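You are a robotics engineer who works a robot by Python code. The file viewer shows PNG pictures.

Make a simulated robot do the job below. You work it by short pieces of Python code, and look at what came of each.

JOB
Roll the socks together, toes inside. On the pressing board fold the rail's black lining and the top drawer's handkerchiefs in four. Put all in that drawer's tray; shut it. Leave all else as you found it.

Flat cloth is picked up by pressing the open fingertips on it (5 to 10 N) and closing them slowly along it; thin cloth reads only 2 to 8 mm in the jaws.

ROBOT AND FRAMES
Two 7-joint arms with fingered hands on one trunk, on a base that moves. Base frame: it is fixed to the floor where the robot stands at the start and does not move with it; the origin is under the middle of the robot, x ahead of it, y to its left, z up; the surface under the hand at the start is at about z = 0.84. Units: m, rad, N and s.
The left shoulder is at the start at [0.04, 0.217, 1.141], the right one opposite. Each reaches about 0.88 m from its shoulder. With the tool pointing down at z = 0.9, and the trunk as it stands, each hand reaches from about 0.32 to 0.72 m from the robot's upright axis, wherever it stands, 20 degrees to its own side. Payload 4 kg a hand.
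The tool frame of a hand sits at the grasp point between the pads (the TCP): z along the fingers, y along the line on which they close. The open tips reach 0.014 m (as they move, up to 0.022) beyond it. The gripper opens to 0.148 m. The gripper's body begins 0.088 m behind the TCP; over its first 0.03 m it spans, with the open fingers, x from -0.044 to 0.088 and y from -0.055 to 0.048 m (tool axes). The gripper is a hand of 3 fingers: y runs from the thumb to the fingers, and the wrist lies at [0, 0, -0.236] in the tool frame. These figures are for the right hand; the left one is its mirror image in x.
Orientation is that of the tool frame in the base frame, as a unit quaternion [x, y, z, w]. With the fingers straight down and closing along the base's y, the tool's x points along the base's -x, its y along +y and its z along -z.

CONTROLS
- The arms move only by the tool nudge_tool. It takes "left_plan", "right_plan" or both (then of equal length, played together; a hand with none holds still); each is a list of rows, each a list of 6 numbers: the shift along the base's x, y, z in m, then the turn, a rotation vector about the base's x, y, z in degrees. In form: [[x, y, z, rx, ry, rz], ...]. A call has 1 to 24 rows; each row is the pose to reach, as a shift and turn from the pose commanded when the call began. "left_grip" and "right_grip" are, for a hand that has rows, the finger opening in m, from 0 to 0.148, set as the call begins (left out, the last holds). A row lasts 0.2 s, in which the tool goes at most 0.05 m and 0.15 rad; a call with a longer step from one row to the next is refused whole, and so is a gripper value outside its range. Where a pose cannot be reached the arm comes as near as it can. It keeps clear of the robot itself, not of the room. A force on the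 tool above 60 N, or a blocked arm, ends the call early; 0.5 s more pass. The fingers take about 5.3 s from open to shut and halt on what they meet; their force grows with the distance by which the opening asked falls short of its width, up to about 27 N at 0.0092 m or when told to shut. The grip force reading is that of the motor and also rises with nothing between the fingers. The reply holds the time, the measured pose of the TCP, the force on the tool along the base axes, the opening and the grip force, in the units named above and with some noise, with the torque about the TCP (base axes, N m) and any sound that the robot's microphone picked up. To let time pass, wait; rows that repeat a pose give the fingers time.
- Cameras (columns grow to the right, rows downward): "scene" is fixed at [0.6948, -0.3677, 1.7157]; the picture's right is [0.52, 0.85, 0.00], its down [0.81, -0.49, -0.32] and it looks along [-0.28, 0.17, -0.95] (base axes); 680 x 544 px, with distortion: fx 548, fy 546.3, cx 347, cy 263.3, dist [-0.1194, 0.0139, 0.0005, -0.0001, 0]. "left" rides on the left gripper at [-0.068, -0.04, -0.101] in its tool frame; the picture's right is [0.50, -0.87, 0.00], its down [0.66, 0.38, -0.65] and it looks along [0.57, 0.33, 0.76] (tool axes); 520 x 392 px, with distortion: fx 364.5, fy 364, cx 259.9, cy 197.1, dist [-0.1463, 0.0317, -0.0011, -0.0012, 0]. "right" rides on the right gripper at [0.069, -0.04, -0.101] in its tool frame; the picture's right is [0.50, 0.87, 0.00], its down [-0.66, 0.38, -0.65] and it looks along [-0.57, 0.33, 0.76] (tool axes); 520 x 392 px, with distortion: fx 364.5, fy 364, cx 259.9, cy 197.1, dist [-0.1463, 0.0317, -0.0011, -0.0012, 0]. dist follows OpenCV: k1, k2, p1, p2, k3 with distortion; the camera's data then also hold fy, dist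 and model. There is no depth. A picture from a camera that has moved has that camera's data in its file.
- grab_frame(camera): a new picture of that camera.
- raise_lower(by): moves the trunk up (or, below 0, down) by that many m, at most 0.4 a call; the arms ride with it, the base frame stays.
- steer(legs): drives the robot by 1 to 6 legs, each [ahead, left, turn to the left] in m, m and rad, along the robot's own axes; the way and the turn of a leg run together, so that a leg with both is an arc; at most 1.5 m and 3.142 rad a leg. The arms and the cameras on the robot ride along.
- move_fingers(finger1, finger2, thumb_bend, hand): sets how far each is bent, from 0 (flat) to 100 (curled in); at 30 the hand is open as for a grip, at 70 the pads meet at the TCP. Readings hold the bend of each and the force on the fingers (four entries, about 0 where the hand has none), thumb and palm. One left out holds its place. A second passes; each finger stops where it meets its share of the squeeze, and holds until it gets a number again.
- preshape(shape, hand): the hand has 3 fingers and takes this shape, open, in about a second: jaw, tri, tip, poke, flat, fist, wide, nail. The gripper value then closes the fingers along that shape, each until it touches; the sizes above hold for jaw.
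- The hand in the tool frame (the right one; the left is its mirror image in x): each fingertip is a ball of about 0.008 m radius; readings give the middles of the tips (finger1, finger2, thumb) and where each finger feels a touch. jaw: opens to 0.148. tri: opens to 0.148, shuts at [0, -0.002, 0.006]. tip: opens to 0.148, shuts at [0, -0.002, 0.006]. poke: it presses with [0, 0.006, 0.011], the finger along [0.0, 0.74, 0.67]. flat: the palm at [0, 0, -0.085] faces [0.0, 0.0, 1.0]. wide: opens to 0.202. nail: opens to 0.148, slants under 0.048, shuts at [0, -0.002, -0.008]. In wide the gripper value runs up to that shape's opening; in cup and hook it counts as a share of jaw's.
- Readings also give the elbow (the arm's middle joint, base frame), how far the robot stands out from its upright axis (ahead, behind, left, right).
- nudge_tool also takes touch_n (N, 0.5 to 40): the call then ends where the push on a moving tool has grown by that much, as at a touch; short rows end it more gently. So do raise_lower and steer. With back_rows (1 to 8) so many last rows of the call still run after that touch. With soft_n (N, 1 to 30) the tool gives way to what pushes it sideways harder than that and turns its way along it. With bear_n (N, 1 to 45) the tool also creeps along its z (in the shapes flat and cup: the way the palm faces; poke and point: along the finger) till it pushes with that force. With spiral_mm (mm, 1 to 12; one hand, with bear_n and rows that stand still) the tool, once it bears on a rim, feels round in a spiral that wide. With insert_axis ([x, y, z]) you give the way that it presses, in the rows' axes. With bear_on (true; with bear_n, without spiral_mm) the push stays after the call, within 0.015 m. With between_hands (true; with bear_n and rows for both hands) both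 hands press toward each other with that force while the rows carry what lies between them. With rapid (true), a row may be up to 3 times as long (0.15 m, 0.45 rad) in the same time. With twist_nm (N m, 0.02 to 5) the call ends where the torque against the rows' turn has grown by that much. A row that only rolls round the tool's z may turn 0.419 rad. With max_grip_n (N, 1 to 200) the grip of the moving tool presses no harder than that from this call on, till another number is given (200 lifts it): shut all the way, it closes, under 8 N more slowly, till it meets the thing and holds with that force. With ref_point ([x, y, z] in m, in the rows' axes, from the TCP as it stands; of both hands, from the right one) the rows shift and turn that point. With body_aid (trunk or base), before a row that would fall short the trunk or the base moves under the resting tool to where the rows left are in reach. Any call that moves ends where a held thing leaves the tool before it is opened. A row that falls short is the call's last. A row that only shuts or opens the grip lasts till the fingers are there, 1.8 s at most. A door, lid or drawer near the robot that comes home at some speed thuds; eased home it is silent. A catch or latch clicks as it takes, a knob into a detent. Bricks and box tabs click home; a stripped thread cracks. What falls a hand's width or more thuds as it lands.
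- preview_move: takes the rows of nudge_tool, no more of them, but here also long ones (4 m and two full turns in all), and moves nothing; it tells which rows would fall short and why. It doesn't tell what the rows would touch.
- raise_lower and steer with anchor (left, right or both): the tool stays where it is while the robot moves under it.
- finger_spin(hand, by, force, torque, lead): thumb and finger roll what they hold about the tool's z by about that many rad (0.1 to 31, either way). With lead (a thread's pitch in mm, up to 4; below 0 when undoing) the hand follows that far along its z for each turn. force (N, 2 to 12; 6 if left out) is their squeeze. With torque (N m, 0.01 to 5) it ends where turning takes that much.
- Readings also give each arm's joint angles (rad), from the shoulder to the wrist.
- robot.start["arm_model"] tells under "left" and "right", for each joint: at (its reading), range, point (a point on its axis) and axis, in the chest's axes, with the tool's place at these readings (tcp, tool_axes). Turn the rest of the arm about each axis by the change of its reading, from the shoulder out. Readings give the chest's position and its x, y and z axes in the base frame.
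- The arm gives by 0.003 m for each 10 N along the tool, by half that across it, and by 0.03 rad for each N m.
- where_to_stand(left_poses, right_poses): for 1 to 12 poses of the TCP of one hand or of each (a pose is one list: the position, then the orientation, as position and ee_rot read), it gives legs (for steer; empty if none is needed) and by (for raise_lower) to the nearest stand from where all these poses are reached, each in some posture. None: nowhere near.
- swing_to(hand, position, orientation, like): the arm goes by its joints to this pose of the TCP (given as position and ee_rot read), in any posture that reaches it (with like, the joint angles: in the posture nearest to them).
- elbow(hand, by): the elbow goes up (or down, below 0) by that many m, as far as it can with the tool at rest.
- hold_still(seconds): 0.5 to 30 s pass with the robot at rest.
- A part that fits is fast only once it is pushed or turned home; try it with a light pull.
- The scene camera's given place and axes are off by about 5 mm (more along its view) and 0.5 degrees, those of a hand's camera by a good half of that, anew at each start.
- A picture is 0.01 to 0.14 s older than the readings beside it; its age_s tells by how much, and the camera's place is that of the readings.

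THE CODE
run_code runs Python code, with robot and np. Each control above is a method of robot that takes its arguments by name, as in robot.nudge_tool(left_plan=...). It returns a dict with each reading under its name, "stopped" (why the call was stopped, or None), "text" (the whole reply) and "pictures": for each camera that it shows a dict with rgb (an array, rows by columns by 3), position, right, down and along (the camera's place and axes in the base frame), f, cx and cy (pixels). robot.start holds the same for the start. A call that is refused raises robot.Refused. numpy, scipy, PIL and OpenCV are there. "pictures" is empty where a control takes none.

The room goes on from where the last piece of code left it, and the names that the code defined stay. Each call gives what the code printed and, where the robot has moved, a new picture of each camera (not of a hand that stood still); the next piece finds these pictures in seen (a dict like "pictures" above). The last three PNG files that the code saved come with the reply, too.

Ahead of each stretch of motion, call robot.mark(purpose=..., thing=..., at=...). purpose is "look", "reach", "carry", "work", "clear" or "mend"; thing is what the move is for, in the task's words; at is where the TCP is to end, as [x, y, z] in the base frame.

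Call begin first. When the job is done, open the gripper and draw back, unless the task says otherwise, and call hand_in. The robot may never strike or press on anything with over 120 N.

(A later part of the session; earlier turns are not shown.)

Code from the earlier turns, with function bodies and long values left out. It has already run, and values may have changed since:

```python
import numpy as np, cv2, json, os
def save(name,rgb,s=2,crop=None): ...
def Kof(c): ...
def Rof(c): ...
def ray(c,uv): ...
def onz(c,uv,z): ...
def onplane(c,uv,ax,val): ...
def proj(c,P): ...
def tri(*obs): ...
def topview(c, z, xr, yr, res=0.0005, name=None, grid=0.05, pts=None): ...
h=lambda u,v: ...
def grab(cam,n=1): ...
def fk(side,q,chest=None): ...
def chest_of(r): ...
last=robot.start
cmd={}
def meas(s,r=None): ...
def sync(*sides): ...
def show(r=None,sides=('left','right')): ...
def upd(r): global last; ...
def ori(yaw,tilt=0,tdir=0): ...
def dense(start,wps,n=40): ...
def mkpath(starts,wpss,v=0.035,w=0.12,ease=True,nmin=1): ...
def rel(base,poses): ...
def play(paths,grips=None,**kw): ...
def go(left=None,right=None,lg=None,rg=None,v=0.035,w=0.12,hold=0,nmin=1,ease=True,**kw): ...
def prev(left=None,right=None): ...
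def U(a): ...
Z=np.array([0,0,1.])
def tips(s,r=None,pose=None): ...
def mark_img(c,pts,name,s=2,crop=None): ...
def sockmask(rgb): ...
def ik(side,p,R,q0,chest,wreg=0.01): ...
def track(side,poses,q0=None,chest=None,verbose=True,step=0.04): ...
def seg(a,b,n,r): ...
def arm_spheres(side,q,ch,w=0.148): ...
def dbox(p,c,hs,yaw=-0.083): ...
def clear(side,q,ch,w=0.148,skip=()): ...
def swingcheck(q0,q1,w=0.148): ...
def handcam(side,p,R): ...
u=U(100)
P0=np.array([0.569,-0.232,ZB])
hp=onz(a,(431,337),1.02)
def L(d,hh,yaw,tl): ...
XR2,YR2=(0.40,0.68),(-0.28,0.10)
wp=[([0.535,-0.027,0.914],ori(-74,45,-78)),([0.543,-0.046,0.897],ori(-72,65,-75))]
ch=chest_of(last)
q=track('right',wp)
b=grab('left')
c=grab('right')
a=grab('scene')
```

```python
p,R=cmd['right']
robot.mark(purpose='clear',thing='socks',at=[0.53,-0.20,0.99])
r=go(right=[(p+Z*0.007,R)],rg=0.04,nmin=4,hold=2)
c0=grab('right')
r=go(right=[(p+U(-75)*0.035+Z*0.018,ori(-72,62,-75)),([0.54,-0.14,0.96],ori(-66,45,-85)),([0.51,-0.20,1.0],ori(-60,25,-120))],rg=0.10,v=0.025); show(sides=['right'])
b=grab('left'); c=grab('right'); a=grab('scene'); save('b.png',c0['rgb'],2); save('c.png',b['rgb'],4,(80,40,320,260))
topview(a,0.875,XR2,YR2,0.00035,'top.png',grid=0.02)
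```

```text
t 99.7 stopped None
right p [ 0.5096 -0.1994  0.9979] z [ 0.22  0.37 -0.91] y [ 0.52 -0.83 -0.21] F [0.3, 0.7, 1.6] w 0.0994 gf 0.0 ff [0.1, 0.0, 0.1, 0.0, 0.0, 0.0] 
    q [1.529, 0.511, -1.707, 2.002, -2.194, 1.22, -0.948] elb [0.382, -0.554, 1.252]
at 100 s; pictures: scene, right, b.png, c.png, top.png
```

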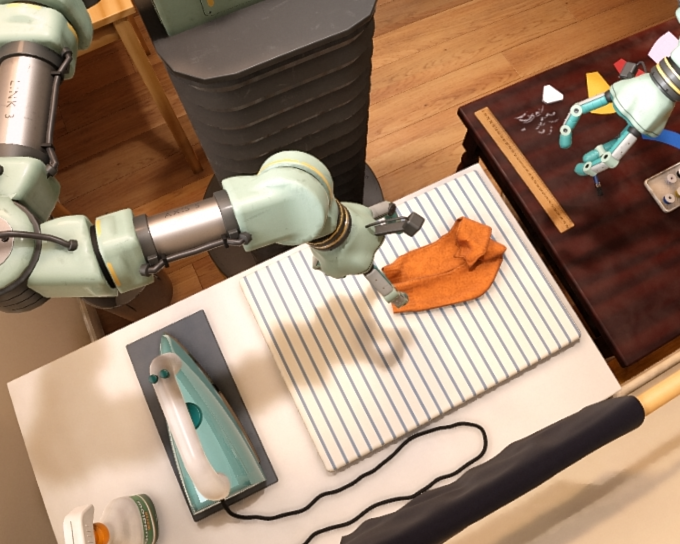

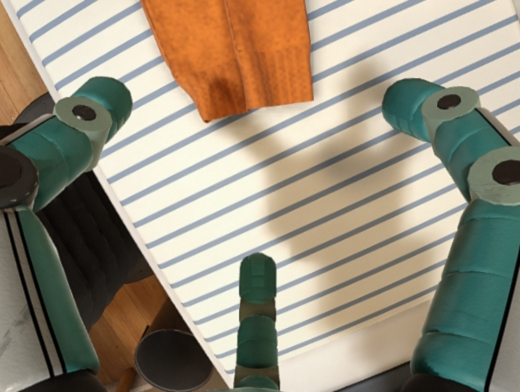

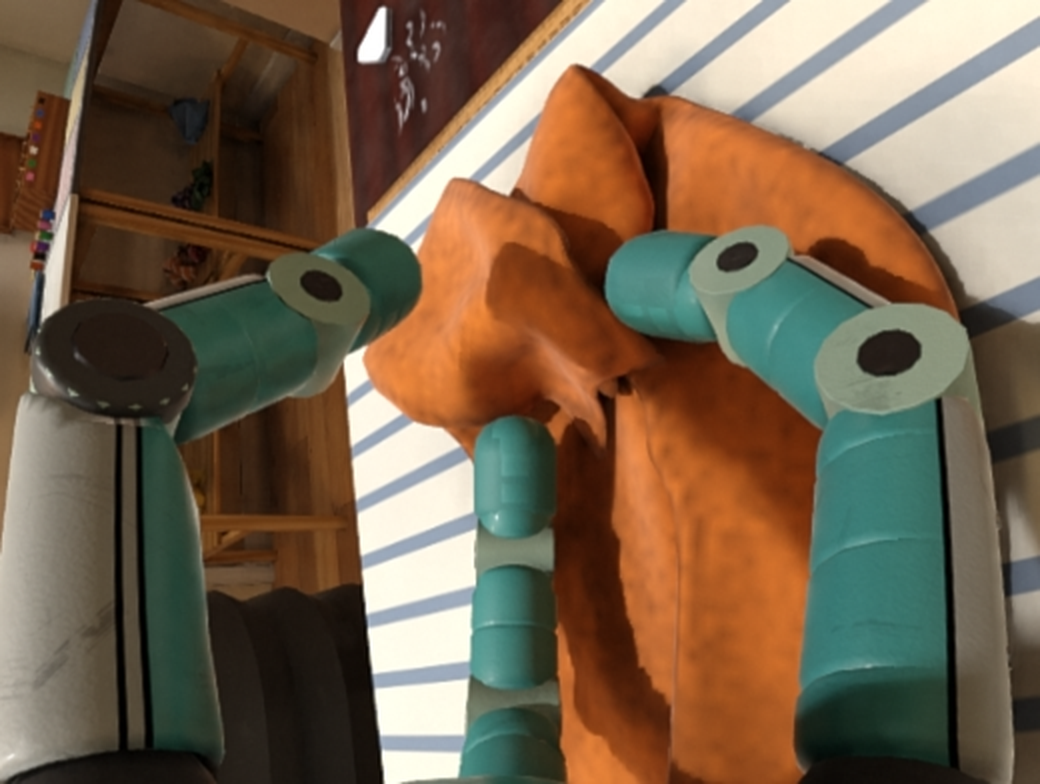

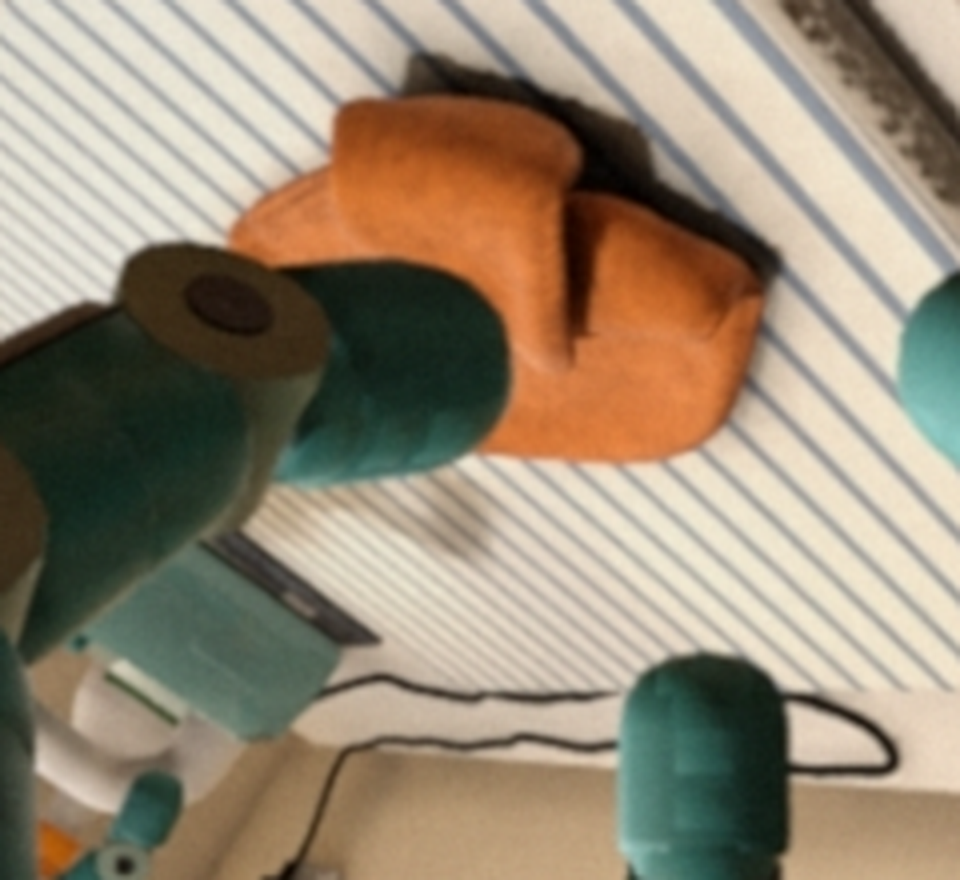

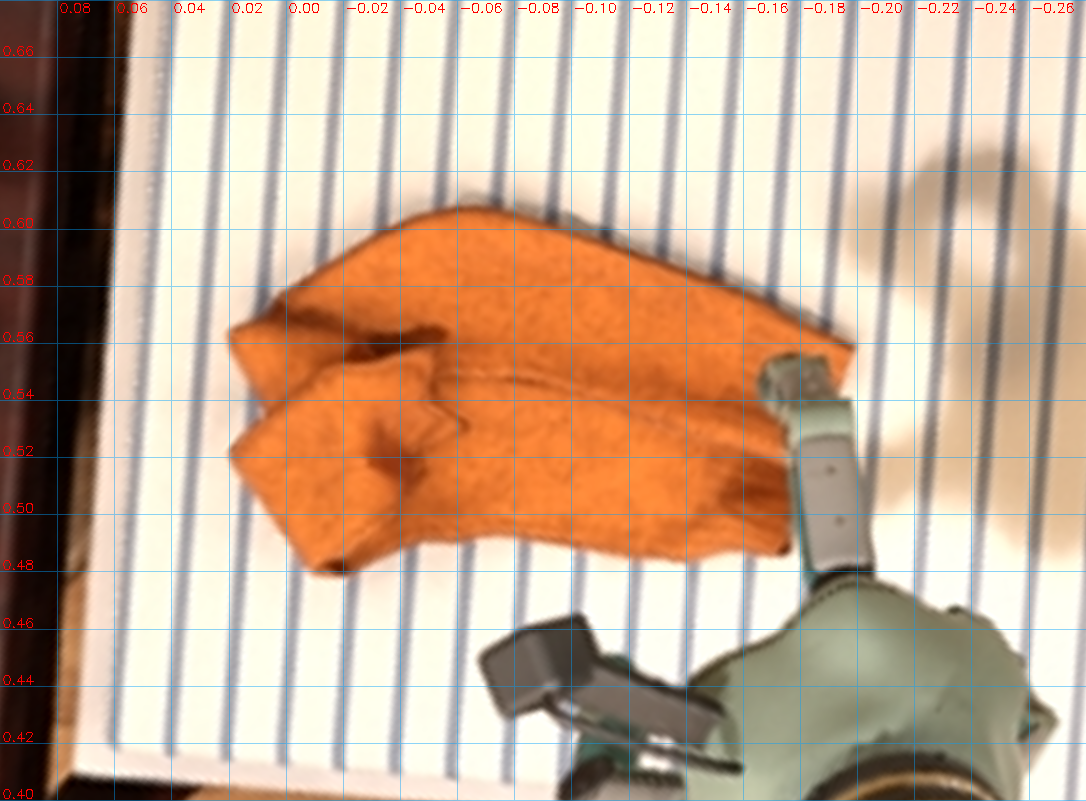

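```python
sync()
C=np.array([0.561,-0.076,0.])
robot.mark(purpose='reach',thing='socks',at=list(C+Z*0.879))
wp=[(C+[-0.005,-0.03,0.96],ori(-15,8,-120)),(C+Z*0.895,ori(0))]
prev(right=wp)
r=go(right=wp,rg=0.148,v=0.018)
r=go(right=[(C+Z*0.872,ori(0))],v=0.004,touch_n=3); show(sides=['right']); print(tips('right'))
c=grab('right'); save('a.png',c['rgb'],2)
```

```text
every row is in reach
right fingertips at the last pose, as now bent (base frame): [[0.589, -0.026, 0.889], [0.59, -0.126, 0.889], [0.503, -0.077, 0.889]]
STOP: stopped in row 7 (right hand): the force on the tool changed by as much as was asked; the commanded pose now lies on the row's line, as far along as the tool got
t 105.1 stopped stopped in row 7 (right hand): the force on the tool changed by as much as was asked; the commanded pose now lies on the row's line, as far along as the tool got
right p [ 0.5607 -0.076   0.875 ] z [ 0.  0. -1.] y [ 1. -0.  0.] F [0.3, -0.5, 1.5] w 0.1476 gf 0.1 ff [0.5, 0.3, 0.0, 0.0, 0.7, 0.0] 
    q [1.466, -0.222, -2.016, 0.991, -1.812, 1.37, -2.402] elb [0.417, -0.297, 1.22]
[[ 0.6024 -0.0053  0.8687]
 [ 0.6021 -0.1467  0.8688]
 [ 0.4791 -0.076   0.869 ]]
at 105 s; pictures: scene, right, a.png
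```

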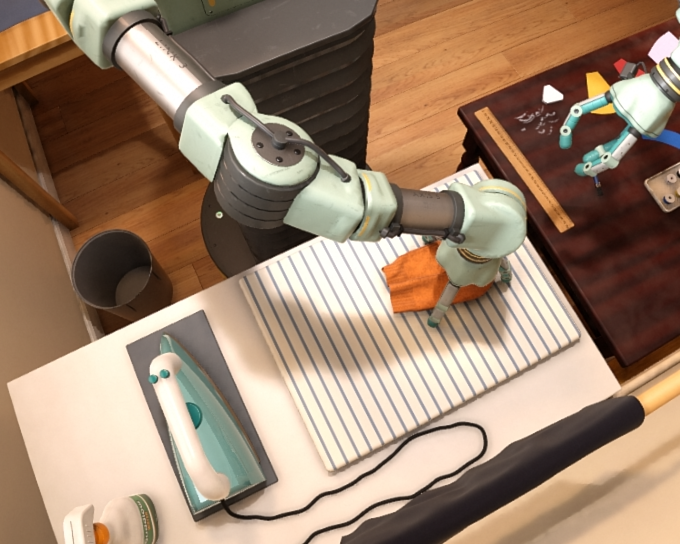

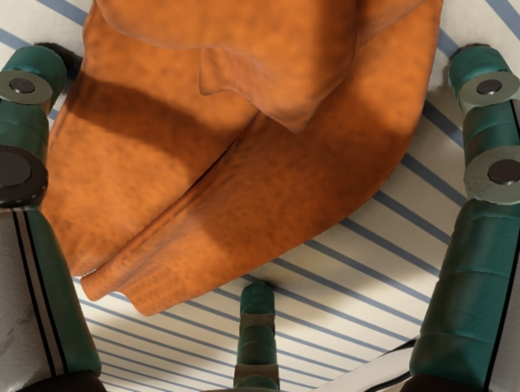

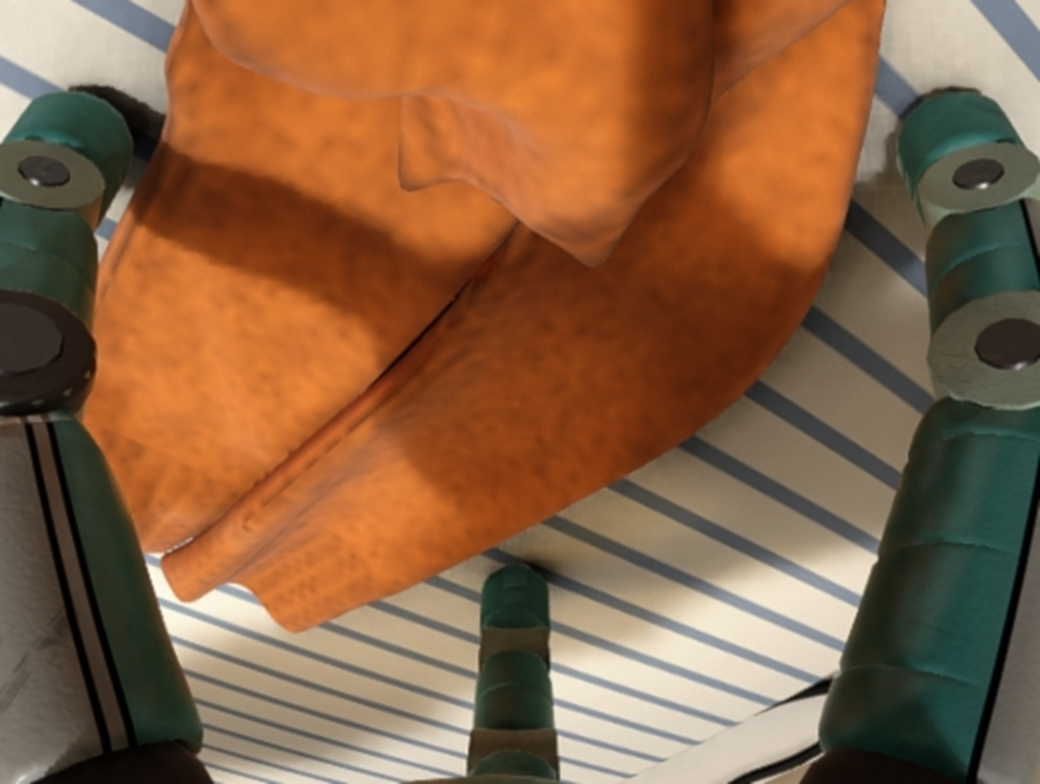

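```python
ZB=0.861
p=cmd['right'][0].copy(); p[2]=0.8765
robot.mark(purpose='work',thing='socks',at=list(p+[-0.04,-0.005,0]))
r=go(right=[(p+[-0.004,0,0],ori(0)),(p+[-0.04,-0.005,0],ori(0))],v=0.006); show(sides=['right'])
c=grab('right'); a=grab('scene'); b=grab('left'); save('a.png',c['rgb'],2); save('c.png',b['rgb'],4,(80,40,320,260)); topview(a,0.872,XR2,YR2,0.00035,'top.png',grid=0.02)
```

```text
t 107.2 stopped None
right p [ 0.5206 -0.0817  0.876 ] z [ 0. -0. -1.] y [ 1.    0.01 -0.  ] F [0.4, -0.7, 0.3] w 0.1472 gf 0.1 ff [0.1, 0.0, 0.0, 0.0, 0.0, 0.0] 
    q [1.499, -0.157, -2.023, 1.243, -1.871, 1.332, -2.204] elb [0.423, -0.321, 1.231]
at 107 s; pictures: scene, right, a.png, c.png, top.png
```

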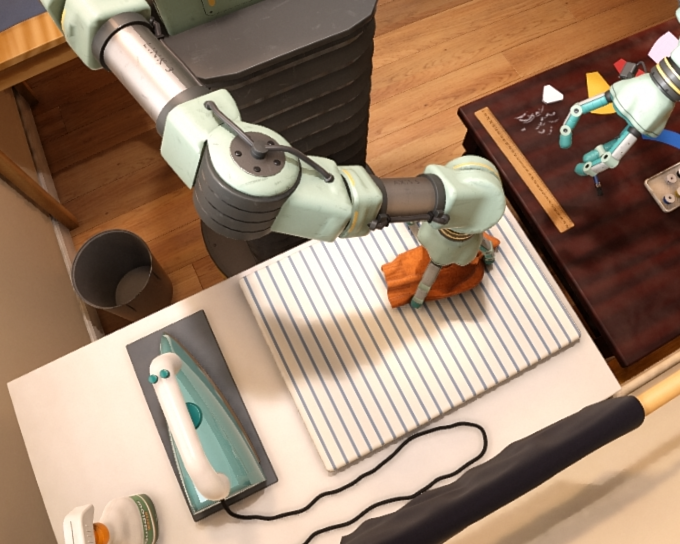

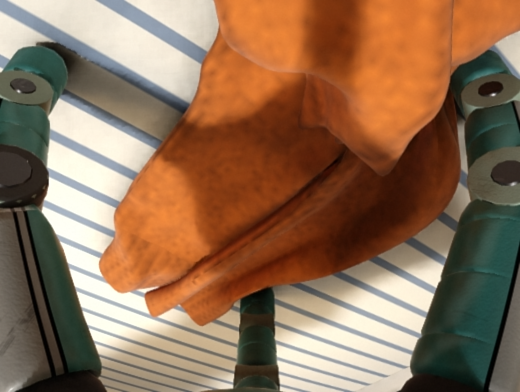

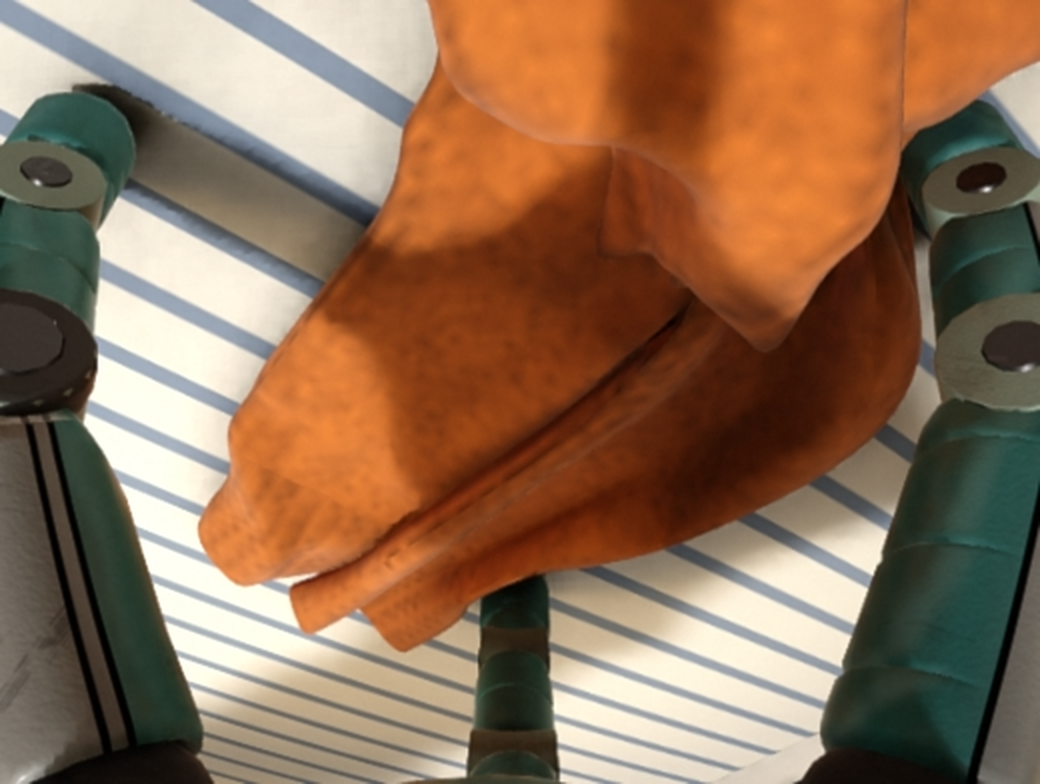

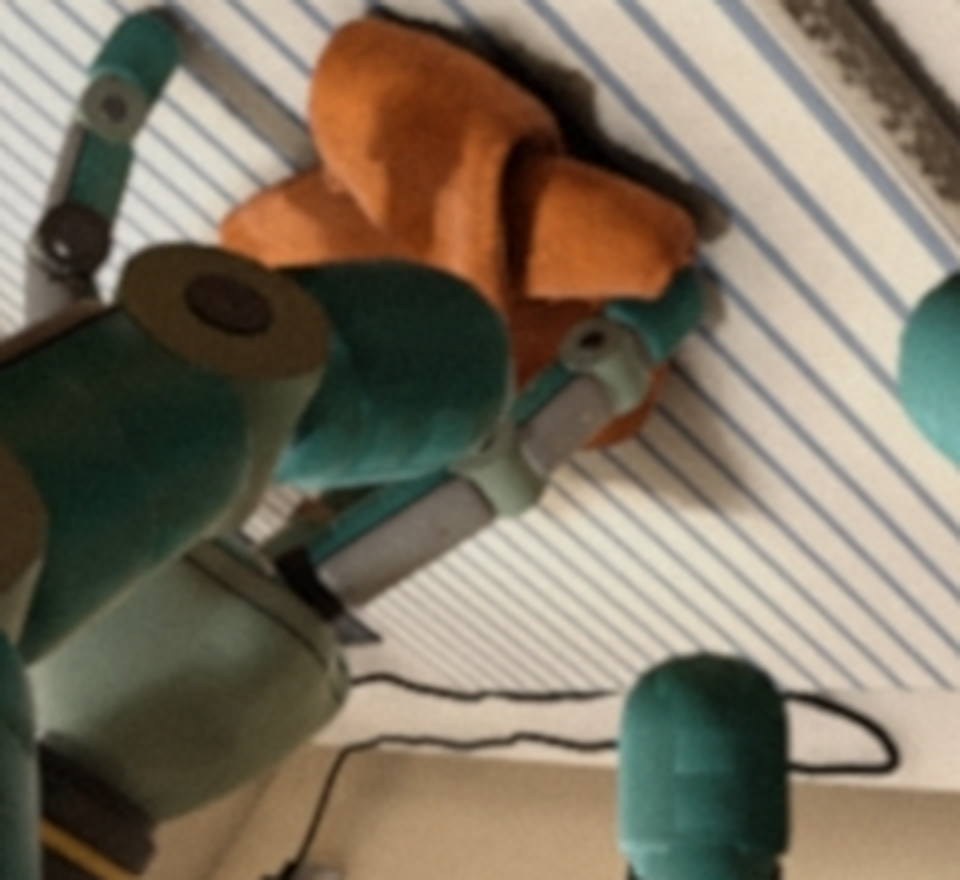

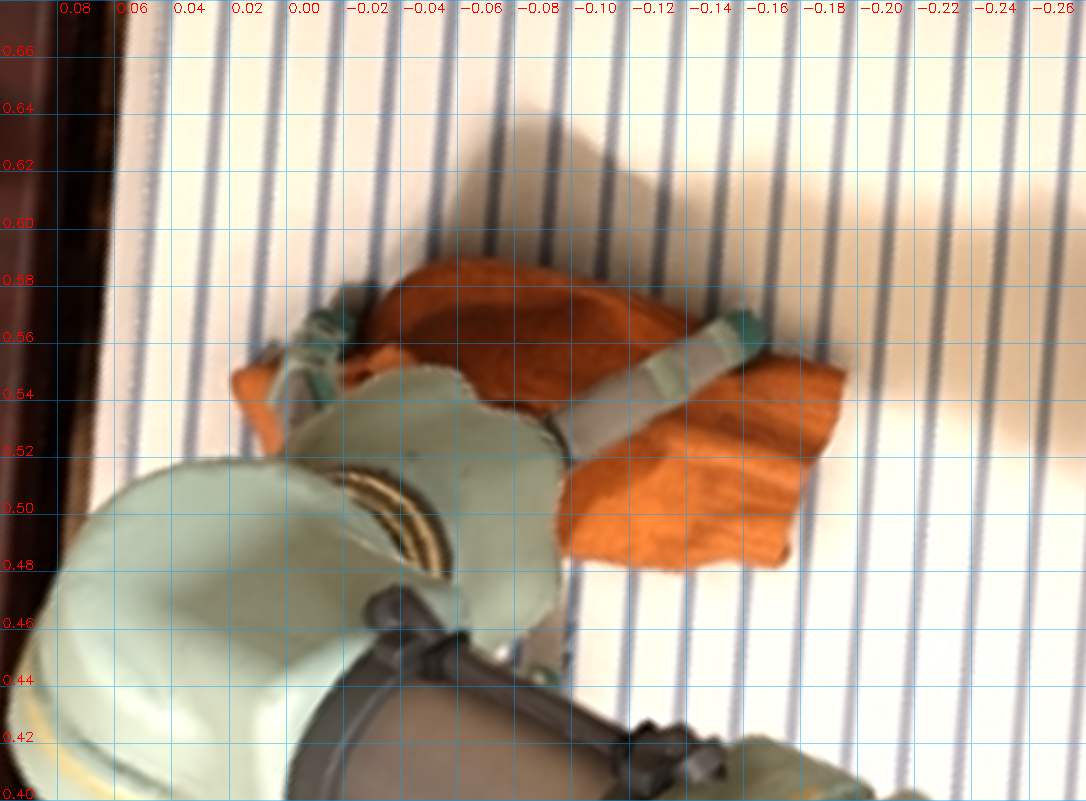

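```python
p=cmd['right'][0].copy()
robot.mark(purpose='mend',thing='socks',at=[0.53,-0.22,0.96])
r=go(right=[(p+[0.012,0,0.012],ori(0)),(p+[0.02,-0.01,0.06],ori(-5,3,-120)),([0.525,-0.225,0.965],ori(-70,22,-130))],v=0.02,nmin=10)
r=go(right=[([0.525,-0.225,0.96],ori(-75,20,-130))],rg=0.04); sync('right'); show(sides=['right'])
c=grab('right'); a=grab('scene'); b=grab('left'); save('a.png',c['rgb'],2); save('c.png',b['rgb'],4,(80,40,320,260)); topview(a,0.872,XR2,YR2,0.00035,'top.png',grid=0.02)
```

```text
t 111.4 stopped None
right p [ 0.5247 -0.2256  0.9601] z [ 0.22  0.26 -0.94] y [ 0.29 -0.94 -0.19] F [0.4, -0.4, 2.2] w 0.1123 gf 0.0 ff [0.0, 0.0, 0.0, 0.0, 0.1, 0.0] 
    q [1.517, 0.49, -1.787, 1.925, -2.239, 1.248, -0.744] elb [0.385, -0.548, 1.246]
at 112 s; pictures: scene, right, a.png, c.png, top.png
```

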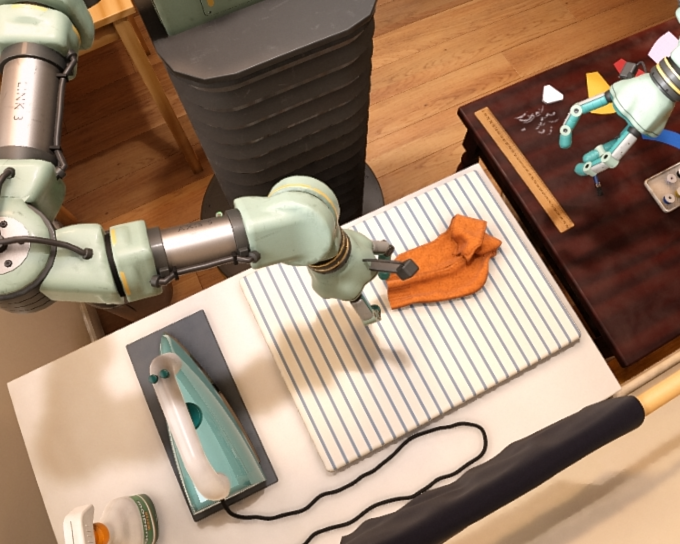

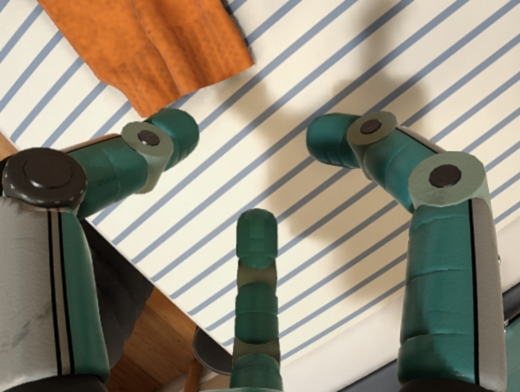

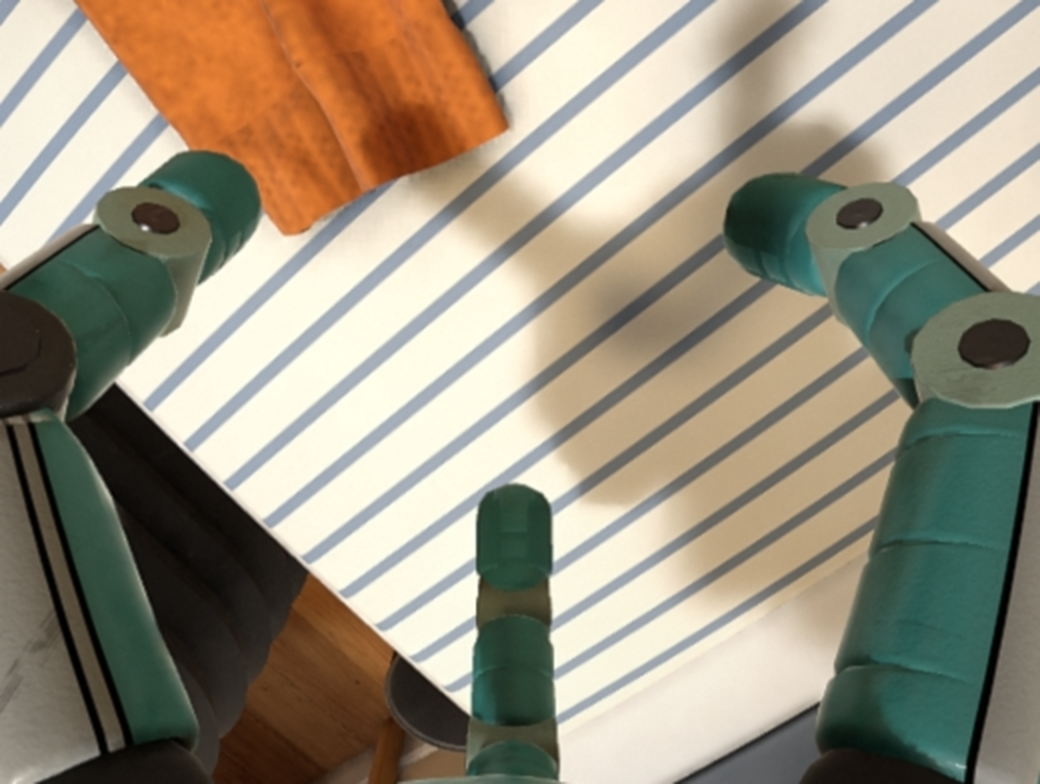

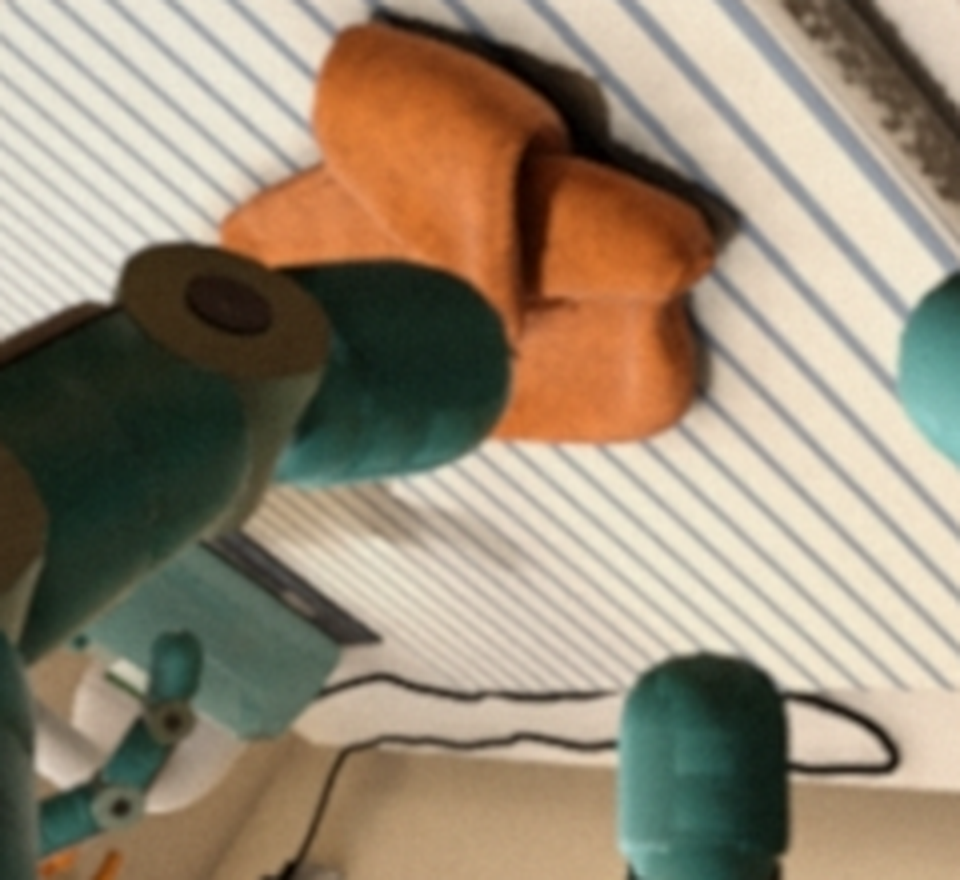

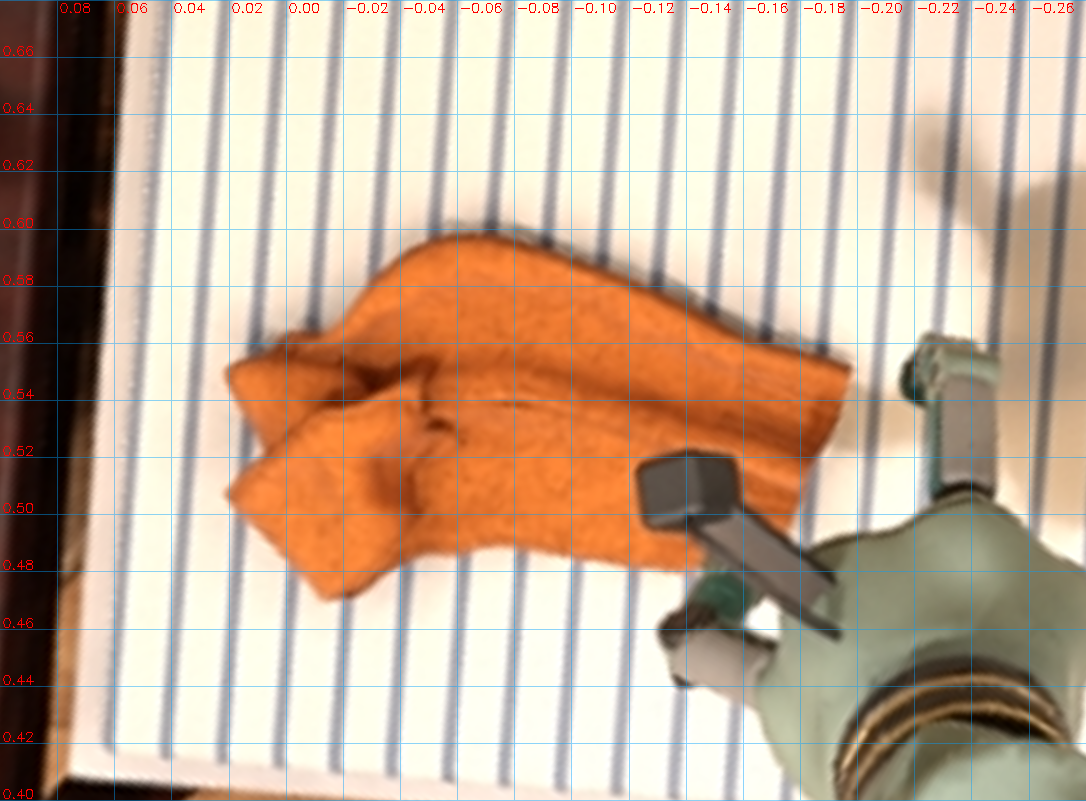

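```python
def tcp_for(pt,R,loc): return np.array(pt,float)-R.apply(loc)
Rs=ori(-60,40,-70); mid=np.array([0,0.0105,0.006])
def SW(s,z): return (tcp_for(U(30)*0.445+U(120)*s+Z*z,Rs,mid),Rs)
wp=[SW(-0.345,0.915),SW(-0.333,0.885)]
wp2=[SW(-0.29,0.884),SW(-0.25,0.886),SW(-0.215,0.886),SW(-0.185,0.883),SW(-0.175,0.90)]
prev(right=wp+wp2)
robot.mark(purpose='mend',thing='socks',at=list(wp2[-1][0]))
r=go(right=wp,rg=0.026,v=0.025)
r=upd(robot.move_fingers(thumb_bend=25,hand='right')); print(r['right_fingertips'])
c0=grab('right')
r=go(right=wp2,v=0.012); show(sides=['right'])
c=grab('right'); a=grab('scene'); b=grab('left'); save('a.png',c0['rgb'],2); save('b.png',c['rgb'],2); save('c.png',b['rgb'],2)
```

```text
every row is in reach
right fingertips at the last pose, as now bent (base frame): [[0.497, 0.08, 0.9], [0.452, 0.057, 0.895], [0.455, 0.099, 0.927]]
[[0.0177, 0.0101, 0.0055], [-0.0182, 0.0098, 0.0066], [0.0001, -0.0807, 0.0053]]
t 120.2 stopped None
right p [0.4694 0.0743 0.9107] z [-0.22  0.6  -0.77] y [ 0.42 -0.65 -0.63] F [-2.0, -0.5, 0.7] w 0.0889 gf 0.1 ff [0.0, 0.0, 0.0, 0.0, 0.0, 0.0] 
    q [1.21, -0.143, -1.62, 1.154, -1.67, 1.079, -1.347] elb [0.402, -0.321, 1.142]
at 120 s; pictures: scene, right, a.png, b.png, c.png
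```

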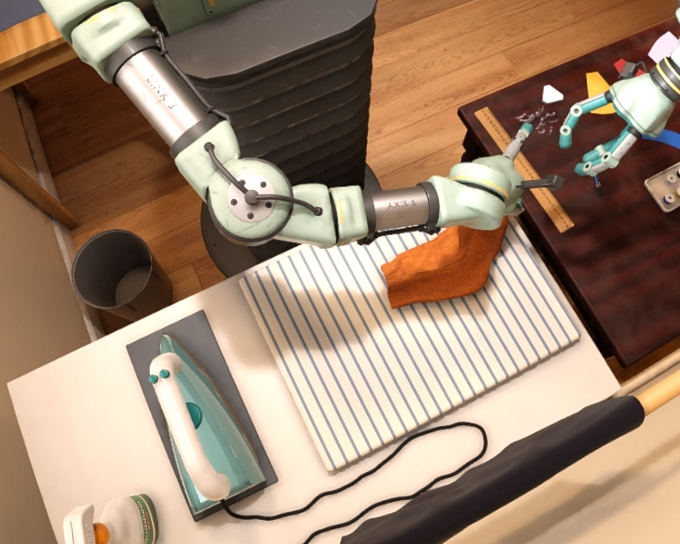

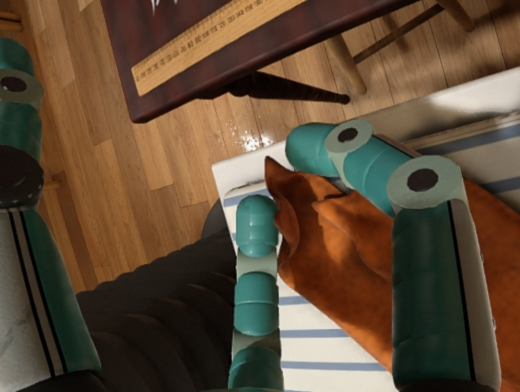

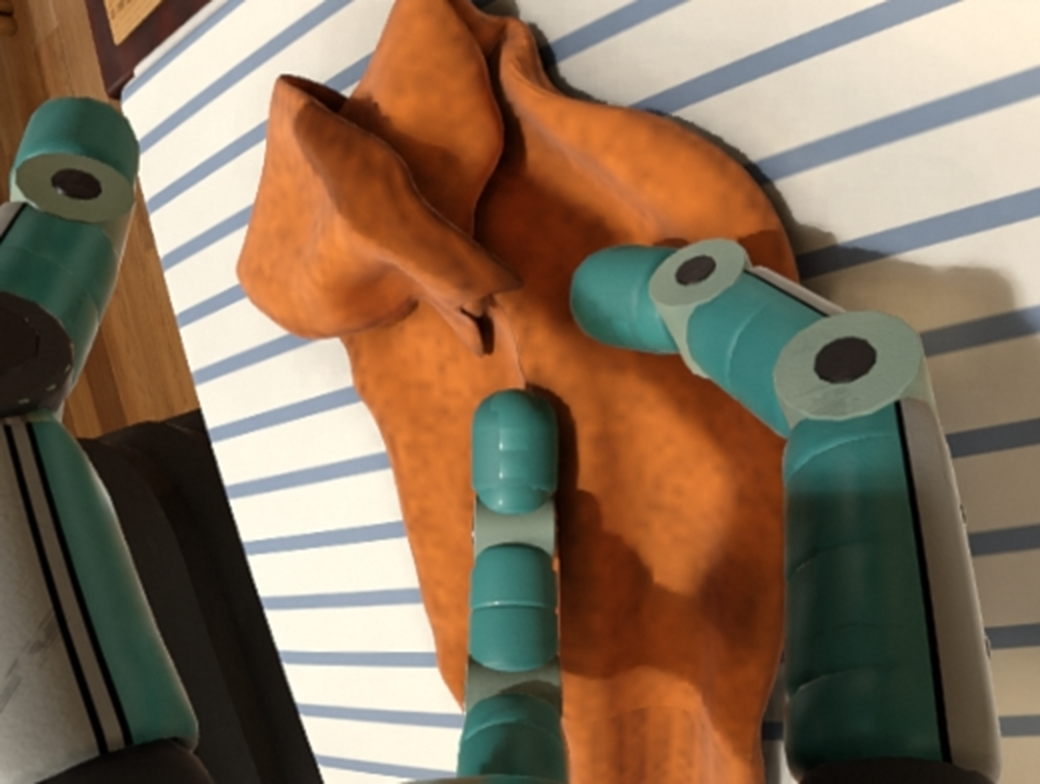

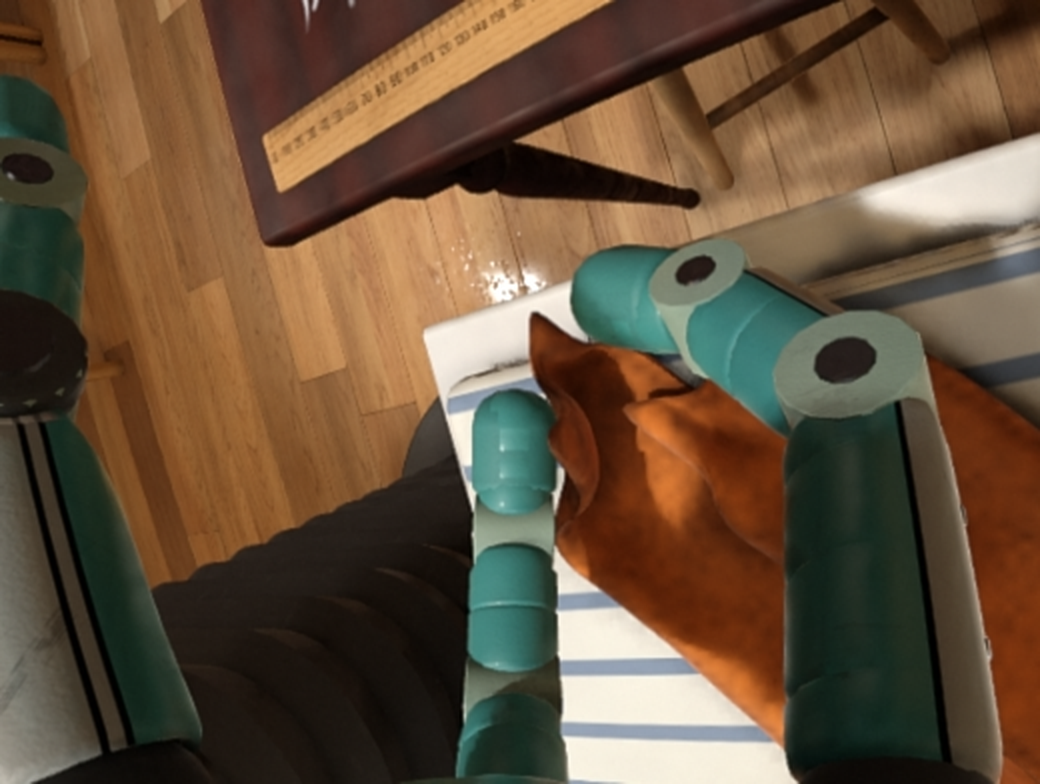

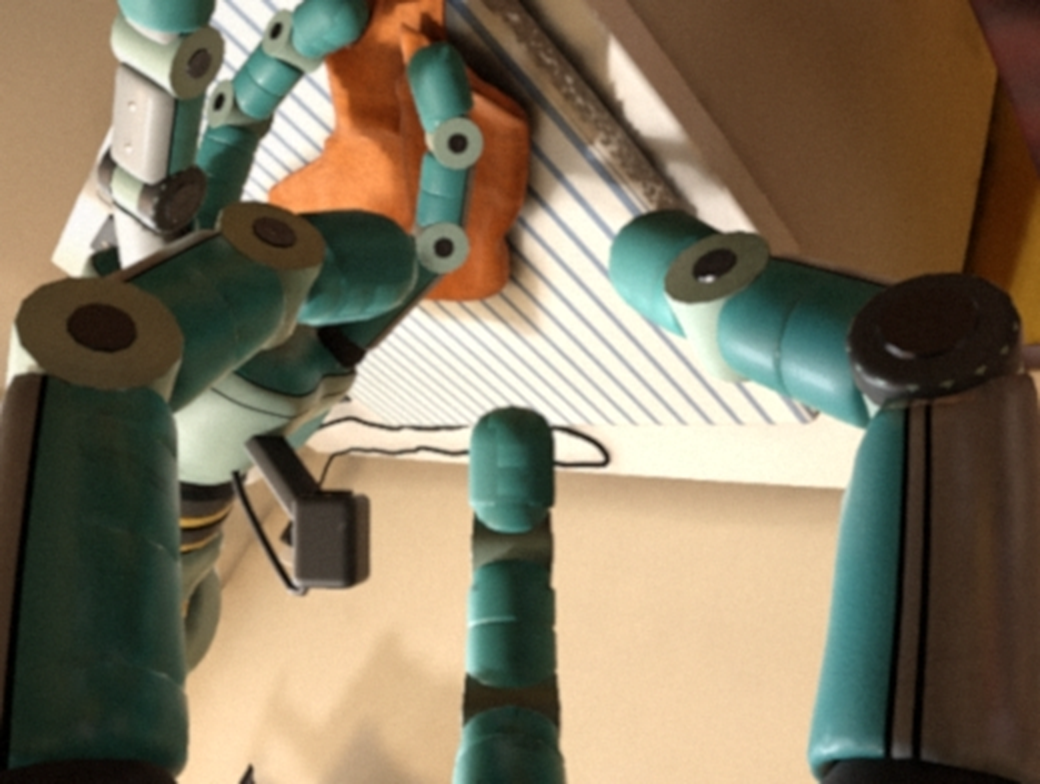

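```python
p,R=cmd['right']
robot.mark(purpose='reach',thing='upper sock',at=[0.54,-0.215,0.93])
r=go(right=[(p+[-0.004,0.006,0.04],R),([0.50,-0.05,0.975],ori(-70,32,-90)),([0.54,-0.215,0.935],ori(-90,20,-120))],rg=0.026,v=0.03); sync('right'); show(sides=['right'])
c=grab('right'); a=grab('scene',2); b=grab('left'); save('a.png',c['rgb'],2); save('c.png',b['rgb'],4,(80,0,320,220)); topview(a,0.870,XR2,YR2,0.00035,'top.png',grid=0.02)
```

```text
t 123.6 stopped None
right p [ 0.5399 -0.2151  0.9349] z [ 0.17  0.3  -0.94] y [ 0.02 -0.95 -0.3 ] F [0.2, 0.0, 1.1] w 0.0266 gf 0.0 ff [0.0, 0.0, 0.0, 0.0, 0.0, 0.1] 
    q [1.459, 0.454, -1.777, 1.785, -2.143, 1.18, -0.578] elb [0.389, -0.536, 1.226]
at 124 s; pictures: scene, right, a.png, c.png, top.png
```

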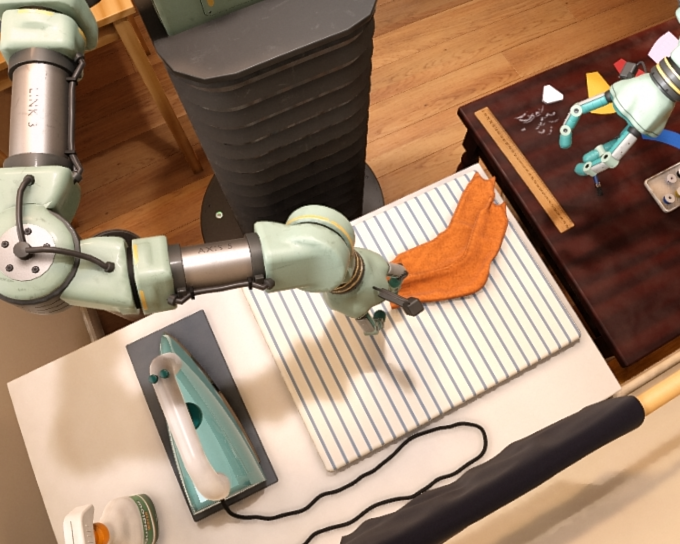

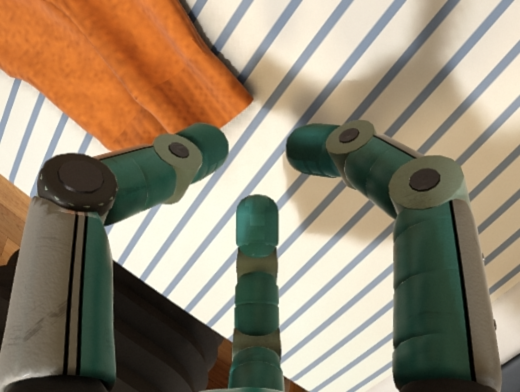

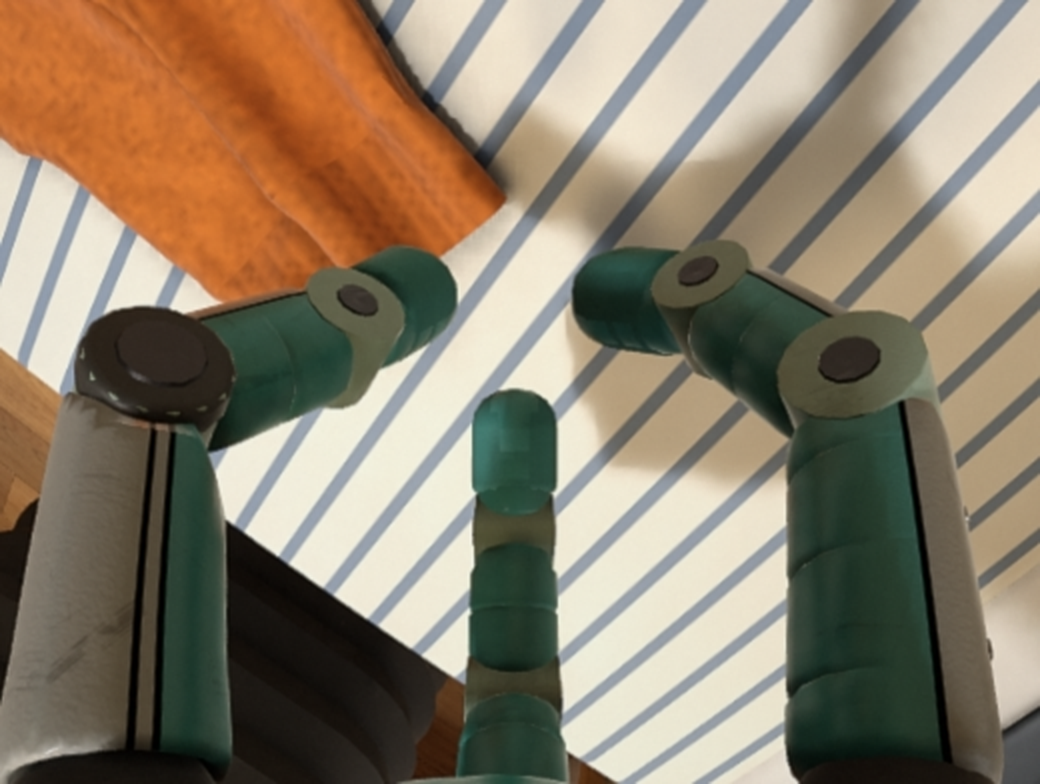

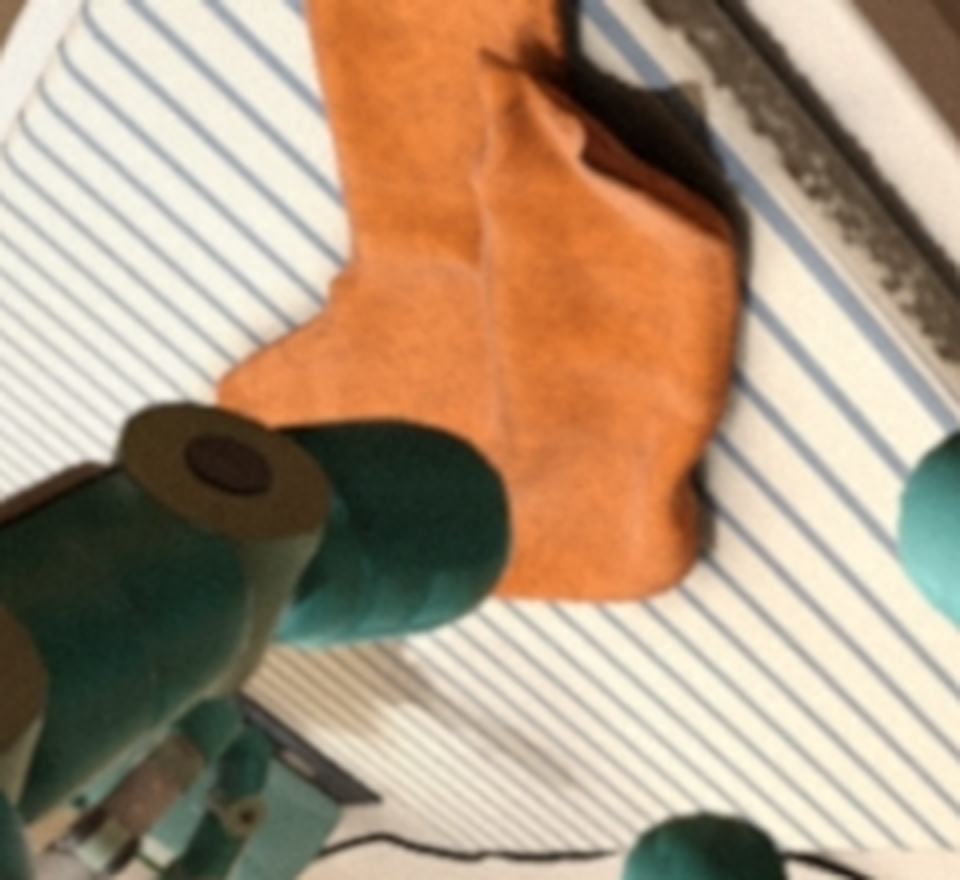

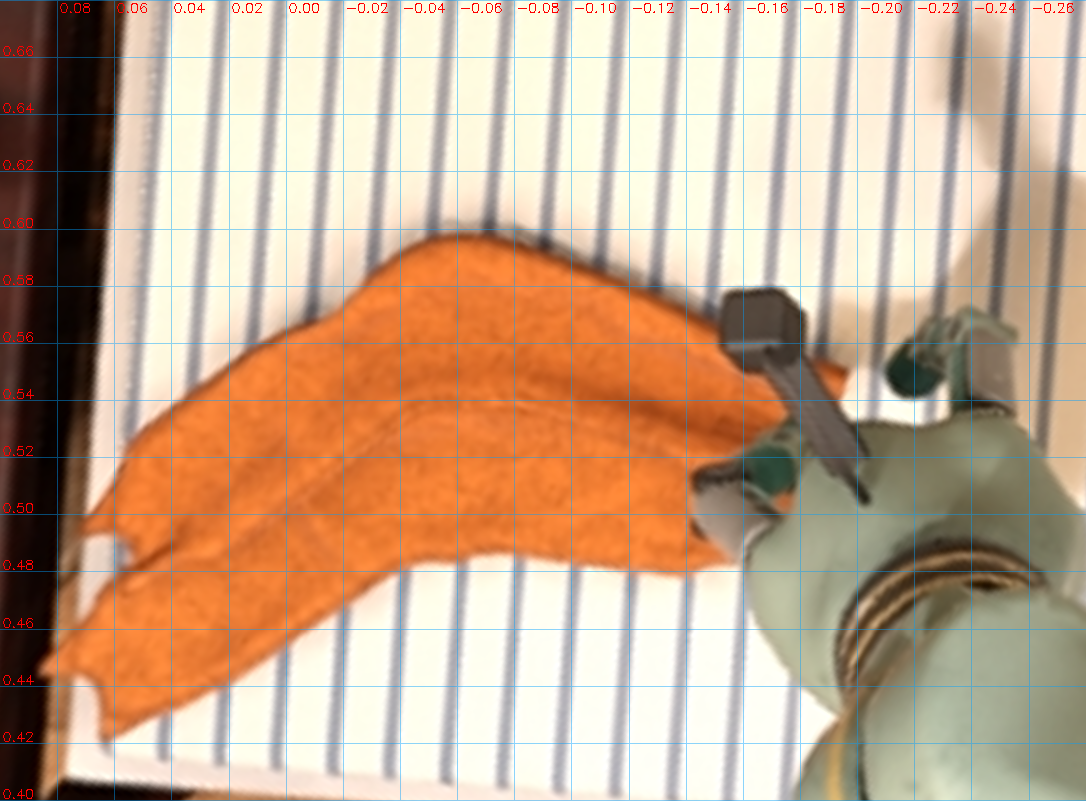

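```python
sync()
PL=np.array([0.515,0.036,0.]); RL=ori(185); PR=np.array([0.542,-0.174,0.]); RR=ori(-100)
wl=[([0.515,0.07,0.95],ori(205,12,85)),(PL+Z*0.897,RL)]; wr=[([0.541,-0.19,0.92],ori(-96,8,-120)),(PR+Z*0.897,RR)]
prev(left=wl,right=wr)
robot.mark(purpose='reach',thing='upper sock',at=list(PL+Z*0.897))
r=go(left=wl,right=wr,lg=0.026,v=0.025); show()
def land(s,name,z=0.868,half=0.06):
    c=grab(s); T=tips(s); p=meas(s)[0]
    topview(c,z,(p[0]-half,p[0]+half),(p[1]-half,p[1]+half),0.0002,name,grid=0.02,pts=T); return c
land('left','a.png'); land('right','b.png');
```

```text
every row is in reach
left fingertips at the last pose, as now bent (base frame): [[0.498, 0.059, 0.891], [0.503, 0.01, 0.891], [0.543, 0.039, 0.891]]
right fingertips at the last pose, as now bent (base frame): [[0.558, -0.188, 0.892], [0.523, -0.18, 0.891], [0.546, -0.153, 0.891]]
t 126.7 stopped None
left p [0.5147 0.0356 0.897 ] z [ 0. -0. -1.] y [-1.   -0.09 -0.  ] F [1.1, -0.3, 1.4] w 0.0259 gf 0.3 ff [0.0, 0.1, 0.1, 0.0, 0.0, 0.1] 
    q [1.401, 0.798, -1.78, 1.887, -2.25, 1.536, 0.855] elb [0.388, 0.274, 1.218]
right p [ 0.542  -0.174   0.8971] z [ 0. -0. -1.] y [-0.18 -0.98 -0.  ] F [-0.5, -0.1, 0.5] w 0.0266 gf 0.1 ff [0.0, 0.1, 0.0, 0.0, 0.0, 0.0] 
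    q [1.484, 0.103, -1.888, 1.415, -2.039, 1.461, -0.562] elb [0.425, -0.414, 1.229]
at 127 s; pictures: scene, right, left, a.png, b.png
```

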